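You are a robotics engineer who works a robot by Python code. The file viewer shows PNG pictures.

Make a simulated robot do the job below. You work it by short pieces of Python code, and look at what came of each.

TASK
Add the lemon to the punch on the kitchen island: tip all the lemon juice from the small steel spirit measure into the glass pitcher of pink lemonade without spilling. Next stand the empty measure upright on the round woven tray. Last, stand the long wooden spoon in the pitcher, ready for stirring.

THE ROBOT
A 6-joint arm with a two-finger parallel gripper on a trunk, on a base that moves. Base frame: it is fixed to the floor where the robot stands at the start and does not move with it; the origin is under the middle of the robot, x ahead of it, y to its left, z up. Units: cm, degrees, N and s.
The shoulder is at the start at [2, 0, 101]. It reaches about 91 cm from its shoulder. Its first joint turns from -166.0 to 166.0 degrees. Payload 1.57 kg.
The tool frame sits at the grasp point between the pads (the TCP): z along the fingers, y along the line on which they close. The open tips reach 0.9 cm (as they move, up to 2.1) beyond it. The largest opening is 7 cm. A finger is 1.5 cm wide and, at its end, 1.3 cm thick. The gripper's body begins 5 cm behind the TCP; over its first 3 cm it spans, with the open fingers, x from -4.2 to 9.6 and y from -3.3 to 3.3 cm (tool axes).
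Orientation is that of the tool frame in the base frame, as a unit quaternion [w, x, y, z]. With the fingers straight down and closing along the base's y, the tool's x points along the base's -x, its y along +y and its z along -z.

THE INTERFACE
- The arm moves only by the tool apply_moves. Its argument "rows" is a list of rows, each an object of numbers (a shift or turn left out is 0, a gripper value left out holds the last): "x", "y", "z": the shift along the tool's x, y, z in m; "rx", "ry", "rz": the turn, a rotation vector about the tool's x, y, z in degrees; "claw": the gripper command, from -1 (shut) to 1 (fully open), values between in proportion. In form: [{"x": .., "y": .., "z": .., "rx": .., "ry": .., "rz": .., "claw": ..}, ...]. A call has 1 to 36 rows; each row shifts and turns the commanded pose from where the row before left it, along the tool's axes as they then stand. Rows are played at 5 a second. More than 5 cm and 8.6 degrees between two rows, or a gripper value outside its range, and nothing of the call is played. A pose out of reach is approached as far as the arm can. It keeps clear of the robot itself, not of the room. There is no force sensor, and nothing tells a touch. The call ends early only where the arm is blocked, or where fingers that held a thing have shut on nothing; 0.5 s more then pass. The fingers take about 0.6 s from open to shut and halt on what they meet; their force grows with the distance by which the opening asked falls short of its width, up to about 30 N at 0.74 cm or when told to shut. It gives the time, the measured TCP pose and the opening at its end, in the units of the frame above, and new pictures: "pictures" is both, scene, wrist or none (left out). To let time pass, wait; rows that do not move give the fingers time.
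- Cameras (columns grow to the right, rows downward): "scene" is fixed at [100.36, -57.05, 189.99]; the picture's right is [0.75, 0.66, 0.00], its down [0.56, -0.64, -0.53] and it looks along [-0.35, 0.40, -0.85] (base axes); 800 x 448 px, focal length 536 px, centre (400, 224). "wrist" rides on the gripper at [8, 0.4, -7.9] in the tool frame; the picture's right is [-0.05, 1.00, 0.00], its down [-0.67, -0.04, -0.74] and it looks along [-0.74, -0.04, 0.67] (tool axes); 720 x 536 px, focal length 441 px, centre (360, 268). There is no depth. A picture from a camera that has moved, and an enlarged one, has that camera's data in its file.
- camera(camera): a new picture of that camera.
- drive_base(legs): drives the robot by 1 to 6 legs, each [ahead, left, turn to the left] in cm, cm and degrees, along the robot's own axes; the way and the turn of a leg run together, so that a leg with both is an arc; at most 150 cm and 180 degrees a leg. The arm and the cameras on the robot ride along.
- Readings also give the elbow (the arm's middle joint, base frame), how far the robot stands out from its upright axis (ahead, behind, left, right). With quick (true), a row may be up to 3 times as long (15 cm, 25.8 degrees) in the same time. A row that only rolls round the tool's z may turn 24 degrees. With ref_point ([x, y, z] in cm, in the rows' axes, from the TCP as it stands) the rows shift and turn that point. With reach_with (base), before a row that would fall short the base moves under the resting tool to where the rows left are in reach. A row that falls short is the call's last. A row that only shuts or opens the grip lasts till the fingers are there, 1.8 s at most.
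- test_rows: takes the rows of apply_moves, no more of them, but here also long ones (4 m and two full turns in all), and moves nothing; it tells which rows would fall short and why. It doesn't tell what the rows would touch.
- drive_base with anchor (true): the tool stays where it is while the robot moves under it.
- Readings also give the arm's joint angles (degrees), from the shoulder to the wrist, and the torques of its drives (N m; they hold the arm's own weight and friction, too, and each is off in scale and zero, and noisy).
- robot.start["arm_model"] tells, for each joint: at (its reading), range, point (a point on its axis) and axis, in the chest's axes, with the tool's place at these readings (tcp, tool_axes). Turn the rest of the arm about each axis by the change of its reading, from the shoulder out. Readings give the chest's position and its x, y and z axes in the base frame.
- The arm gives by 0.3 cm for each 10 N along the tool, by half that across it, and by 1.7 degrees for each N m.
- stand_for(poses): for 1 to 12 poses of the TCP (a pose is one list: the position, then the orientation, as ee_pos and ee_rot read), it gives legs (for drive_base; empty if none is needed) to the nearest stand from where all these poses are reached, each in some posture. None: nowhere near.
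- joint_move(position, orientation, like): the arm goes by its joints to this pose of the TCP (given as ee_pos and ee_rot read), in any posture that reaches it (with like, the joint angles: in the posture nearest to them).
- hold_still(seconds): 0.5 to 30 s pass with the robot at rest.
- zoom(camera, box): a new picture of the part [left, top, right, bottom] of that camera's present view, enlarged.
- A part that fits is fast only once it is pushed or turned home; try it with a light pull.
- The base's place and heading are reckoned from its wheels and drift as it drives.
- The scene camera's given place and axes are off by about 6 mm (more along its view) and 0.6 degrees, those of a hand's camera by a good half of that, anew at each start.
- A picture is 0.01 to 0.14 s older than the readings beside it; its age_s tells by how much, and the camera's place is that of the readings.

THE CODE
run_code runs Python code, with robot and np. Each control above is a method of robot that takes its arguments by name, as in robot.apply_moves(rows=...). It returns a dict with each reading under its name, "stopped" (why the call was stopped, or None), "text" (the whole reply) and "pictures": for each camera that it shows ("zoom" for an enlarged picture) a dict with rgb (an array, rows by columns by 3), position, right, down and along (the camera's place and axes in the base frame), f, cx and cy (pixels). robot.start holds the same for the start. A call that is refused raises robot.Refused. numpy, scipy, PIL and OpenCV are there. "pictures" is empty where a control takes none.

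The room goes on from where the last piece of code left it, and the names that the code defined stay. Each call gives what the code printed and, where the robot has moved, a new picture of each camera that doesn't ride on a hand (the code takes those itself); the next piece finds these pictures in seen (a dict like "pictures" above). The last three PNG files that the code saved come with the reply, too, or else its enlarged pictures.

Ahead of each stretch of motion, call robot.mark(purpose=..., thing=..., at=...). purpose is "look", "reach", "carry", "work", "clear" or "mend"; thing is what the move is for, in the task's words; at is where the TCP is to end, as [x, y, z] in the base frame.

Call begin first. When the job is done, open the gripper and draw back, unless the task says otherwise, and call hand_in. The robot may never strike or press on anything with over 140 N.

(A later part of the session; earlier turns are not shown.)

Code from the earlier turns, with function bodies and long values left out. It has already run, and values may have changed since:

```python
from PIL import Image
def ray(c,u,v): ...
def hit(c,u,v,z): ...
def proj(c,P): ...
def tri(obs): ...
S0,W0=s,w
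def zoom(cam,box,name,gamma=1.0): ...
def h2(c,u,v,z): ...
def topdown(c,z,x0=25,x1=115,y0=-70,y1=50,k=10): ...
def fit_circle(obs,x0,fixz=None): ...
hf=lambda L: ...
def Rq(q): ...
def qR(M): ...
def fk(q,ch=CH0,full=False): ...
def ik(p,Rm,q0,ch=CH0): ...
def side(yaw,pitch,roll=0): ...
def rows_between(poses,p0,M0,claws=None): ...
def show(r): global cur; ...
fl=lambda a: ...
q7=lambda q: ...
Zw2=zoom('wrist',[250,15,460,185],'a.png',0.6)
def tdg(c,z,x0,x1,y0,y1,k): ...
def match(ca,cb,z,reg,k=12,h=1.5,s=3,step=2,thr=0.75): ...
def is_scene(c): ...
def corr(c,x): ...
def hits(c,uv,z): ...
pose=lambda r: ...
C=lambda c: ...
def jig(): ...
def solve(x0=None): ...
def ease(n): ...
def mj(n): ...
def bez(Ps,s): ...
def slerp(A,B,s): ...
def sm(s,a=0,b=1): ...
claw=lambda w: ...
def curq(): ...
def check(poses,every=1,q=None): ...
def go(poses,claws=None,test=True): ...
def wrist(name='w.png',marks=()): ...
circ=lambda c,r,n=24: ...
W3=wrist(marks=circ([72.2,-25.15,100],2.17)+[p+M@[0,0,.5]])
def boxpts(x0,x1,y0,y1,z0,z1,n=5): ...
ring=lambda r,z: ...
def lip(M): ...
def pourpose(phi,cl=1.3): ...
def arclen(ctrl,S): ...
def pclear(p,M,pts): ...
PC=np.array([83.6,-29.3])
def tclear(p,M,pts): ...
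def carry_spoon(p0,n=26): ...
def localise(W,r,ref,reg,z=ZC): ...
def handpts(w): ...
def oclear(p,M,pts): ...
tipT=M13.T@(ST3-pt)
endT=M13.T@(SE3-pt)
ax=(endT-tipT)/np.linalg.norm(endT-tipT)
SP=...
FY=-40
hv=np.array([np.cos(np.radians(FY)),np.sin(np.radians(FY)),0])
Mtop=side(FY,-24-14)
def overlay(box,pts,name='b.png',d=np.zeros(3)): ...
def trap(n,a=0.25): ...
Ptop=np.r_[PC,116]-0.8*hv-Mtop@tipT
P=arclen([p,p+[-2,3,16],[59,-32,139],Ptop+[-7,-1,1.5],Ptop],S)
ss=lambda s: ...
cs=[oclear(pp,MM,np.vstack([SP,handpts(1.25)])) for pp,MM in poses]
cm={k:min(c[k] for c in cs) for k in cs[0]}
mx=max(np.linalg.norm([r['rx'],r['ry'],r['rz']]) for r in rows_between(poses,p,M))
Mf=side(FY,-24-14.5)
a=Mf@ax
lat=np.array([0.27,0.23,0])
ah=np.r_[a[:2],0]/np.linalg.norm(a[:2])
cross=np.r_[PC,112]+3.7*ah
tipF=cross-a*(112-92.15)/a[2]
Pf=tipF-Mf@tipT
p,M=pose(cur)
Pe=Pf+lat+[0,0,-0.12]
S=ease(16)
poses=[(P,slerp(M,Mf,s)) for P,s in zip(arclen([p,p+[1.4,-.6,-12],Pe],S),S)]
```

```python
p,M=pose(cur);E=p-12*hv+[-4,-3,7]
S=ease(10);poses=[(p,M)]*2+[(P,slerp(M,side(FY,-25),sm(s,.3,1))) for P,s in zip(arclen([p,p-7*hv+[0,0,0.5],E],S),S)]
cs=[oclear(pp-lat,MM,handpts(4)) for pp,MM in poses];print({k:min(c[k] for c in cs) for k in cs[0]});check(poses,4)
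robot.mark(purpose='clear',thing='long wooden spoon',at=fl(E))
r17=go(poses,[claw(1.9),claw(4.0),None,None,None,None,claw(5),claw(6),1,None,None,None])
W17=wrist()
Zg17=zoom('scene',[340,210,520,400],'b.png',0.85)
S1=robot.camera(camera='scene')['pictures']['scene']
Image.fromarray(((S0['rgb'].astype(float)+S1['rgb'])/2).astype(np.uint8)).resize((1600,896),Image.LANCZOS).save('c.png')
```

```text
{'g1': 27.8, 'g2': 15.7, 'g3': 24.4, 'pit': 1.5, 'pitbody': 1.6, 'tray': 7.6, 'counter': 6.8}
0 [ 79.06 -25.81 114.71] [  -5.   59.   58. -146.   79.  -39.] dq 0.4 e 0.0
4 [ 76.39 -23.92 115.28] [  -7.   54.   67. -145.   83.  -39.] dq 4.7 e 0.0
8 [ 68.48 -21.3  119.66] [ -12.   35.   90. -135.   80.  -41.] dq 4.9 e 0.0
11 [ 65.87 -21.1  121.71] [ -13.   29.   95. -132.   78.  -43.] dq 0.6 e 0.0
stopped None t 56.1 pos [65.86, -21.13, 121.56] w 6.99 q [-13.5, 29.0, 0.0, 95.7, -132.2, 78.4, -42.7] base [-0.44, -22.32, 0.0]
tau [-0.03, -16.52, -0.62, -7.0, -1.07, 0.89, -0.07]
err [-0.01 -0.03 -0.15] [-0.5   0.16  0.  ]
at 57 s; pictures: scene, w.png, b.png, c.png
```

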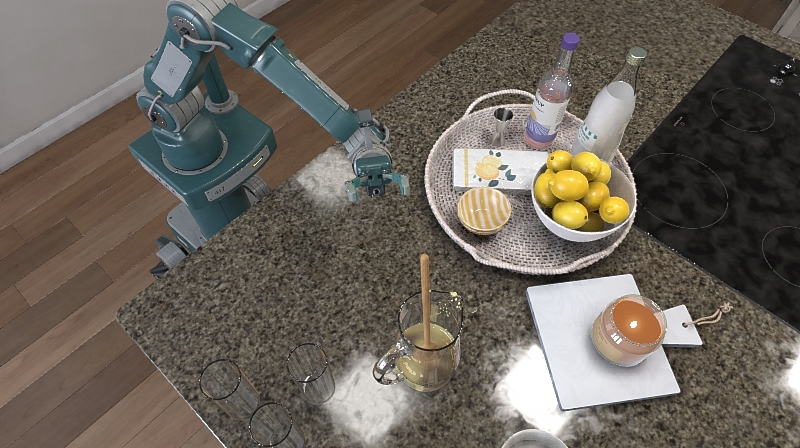

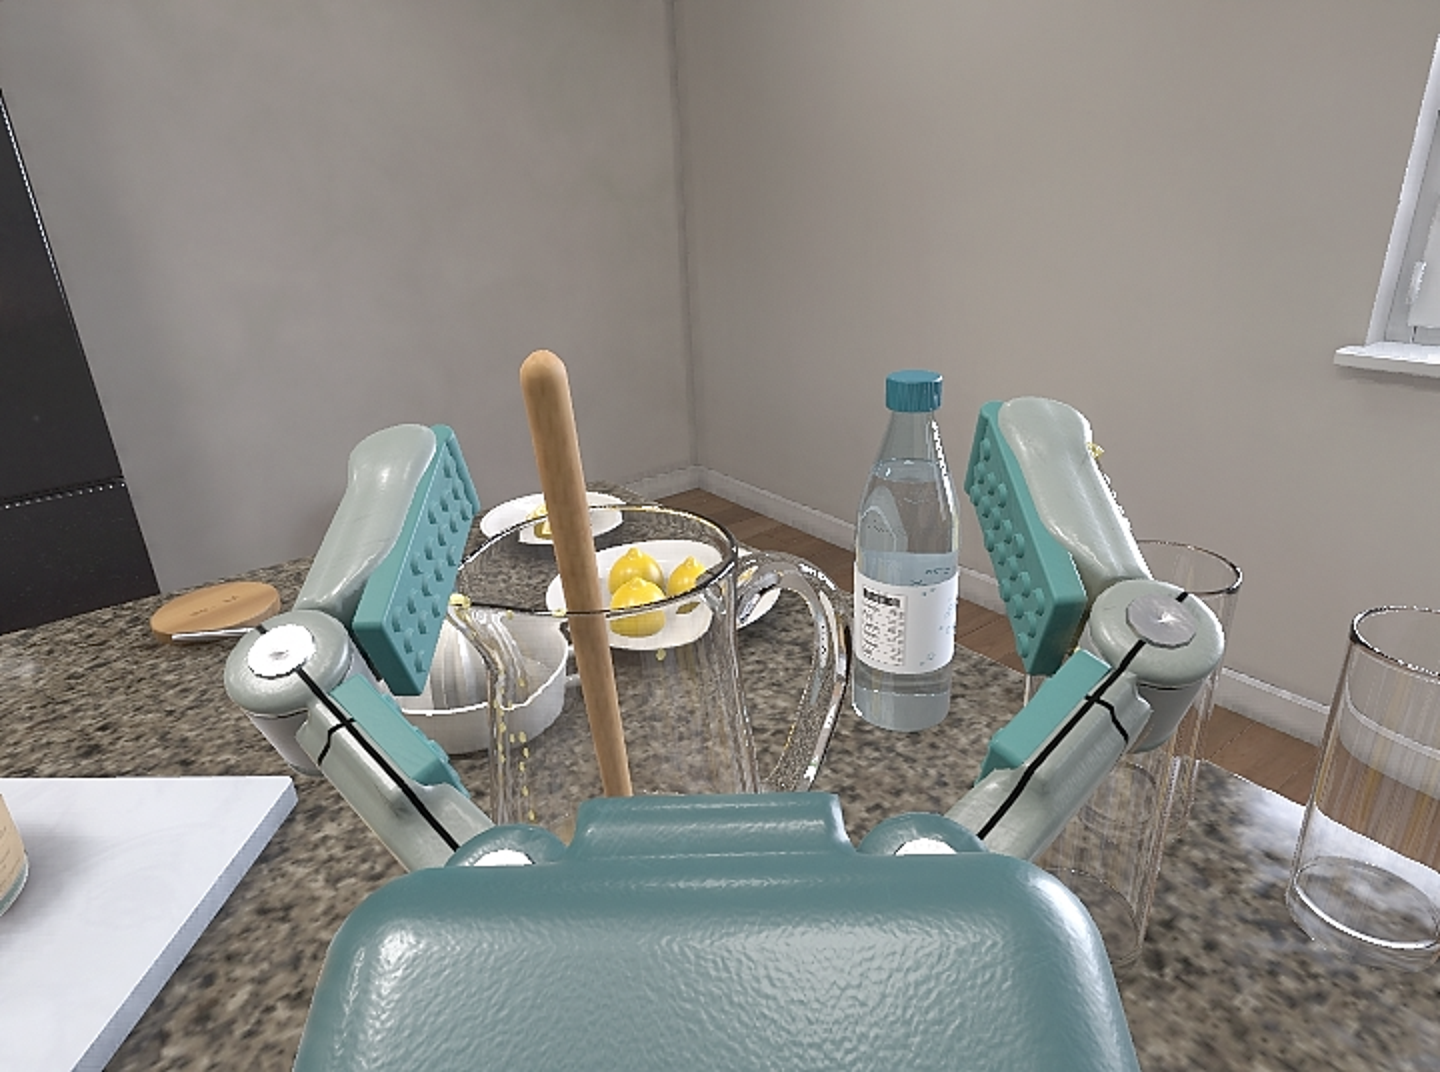

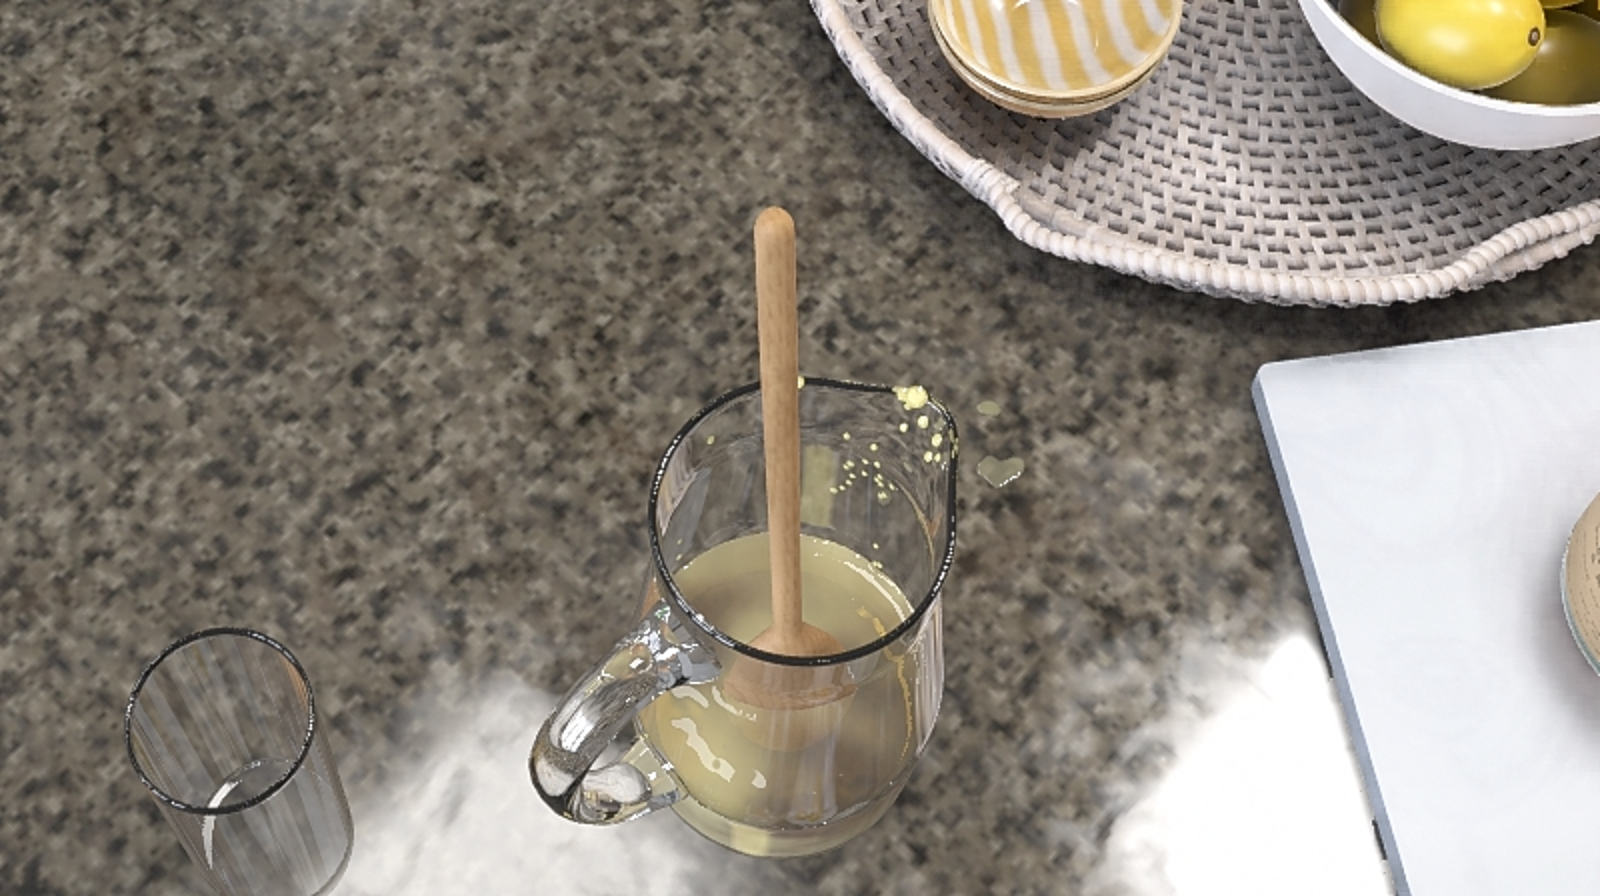

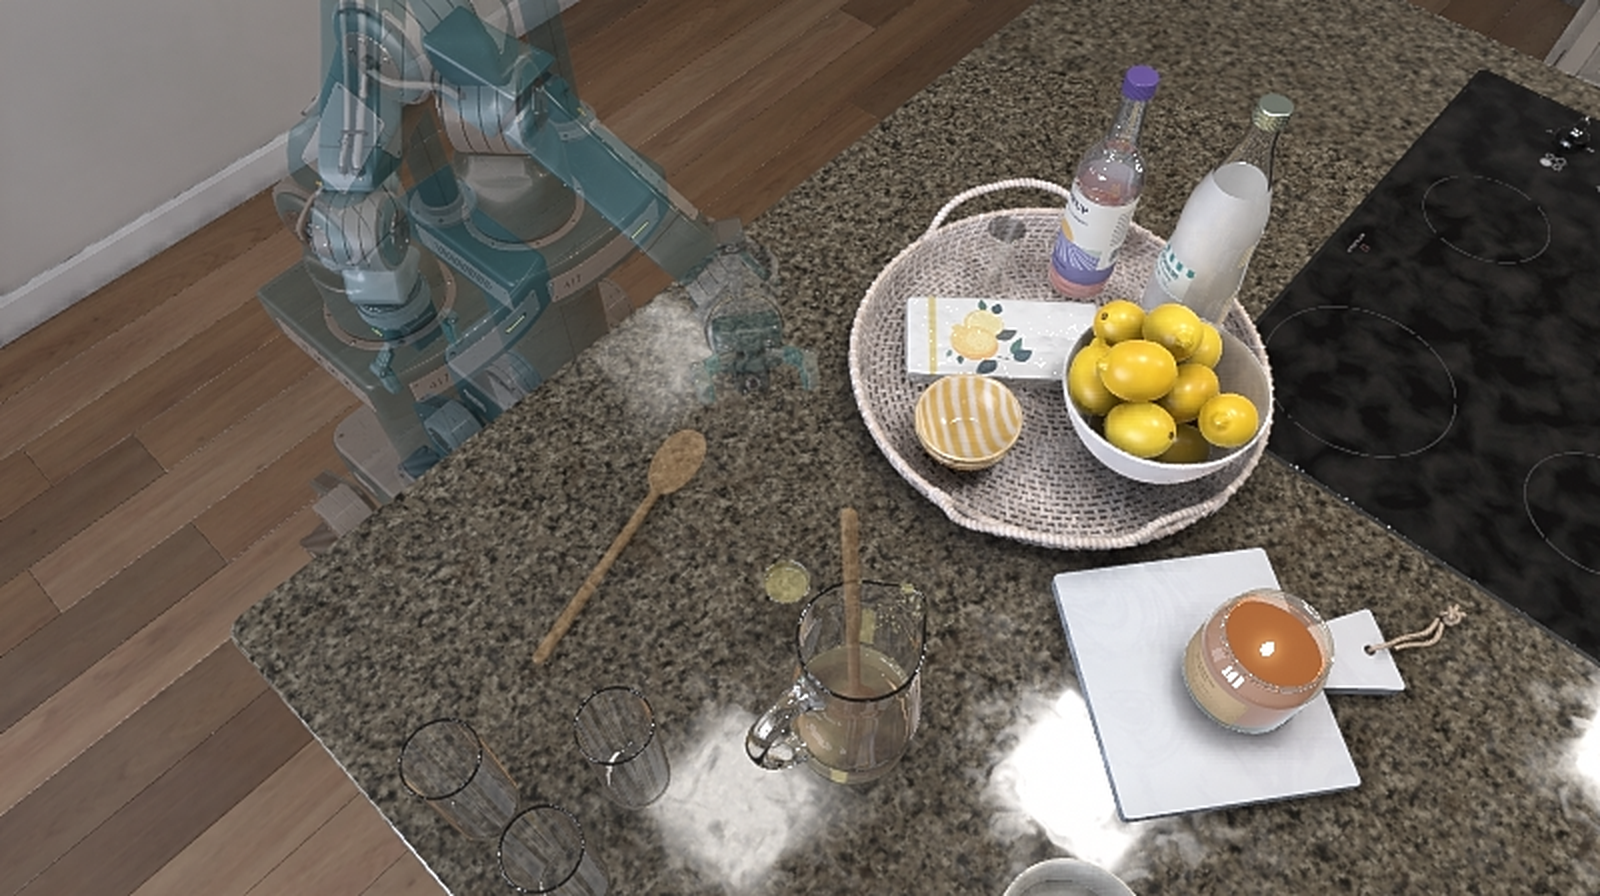

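Request:
hand_in()

```text
Handed in.
```

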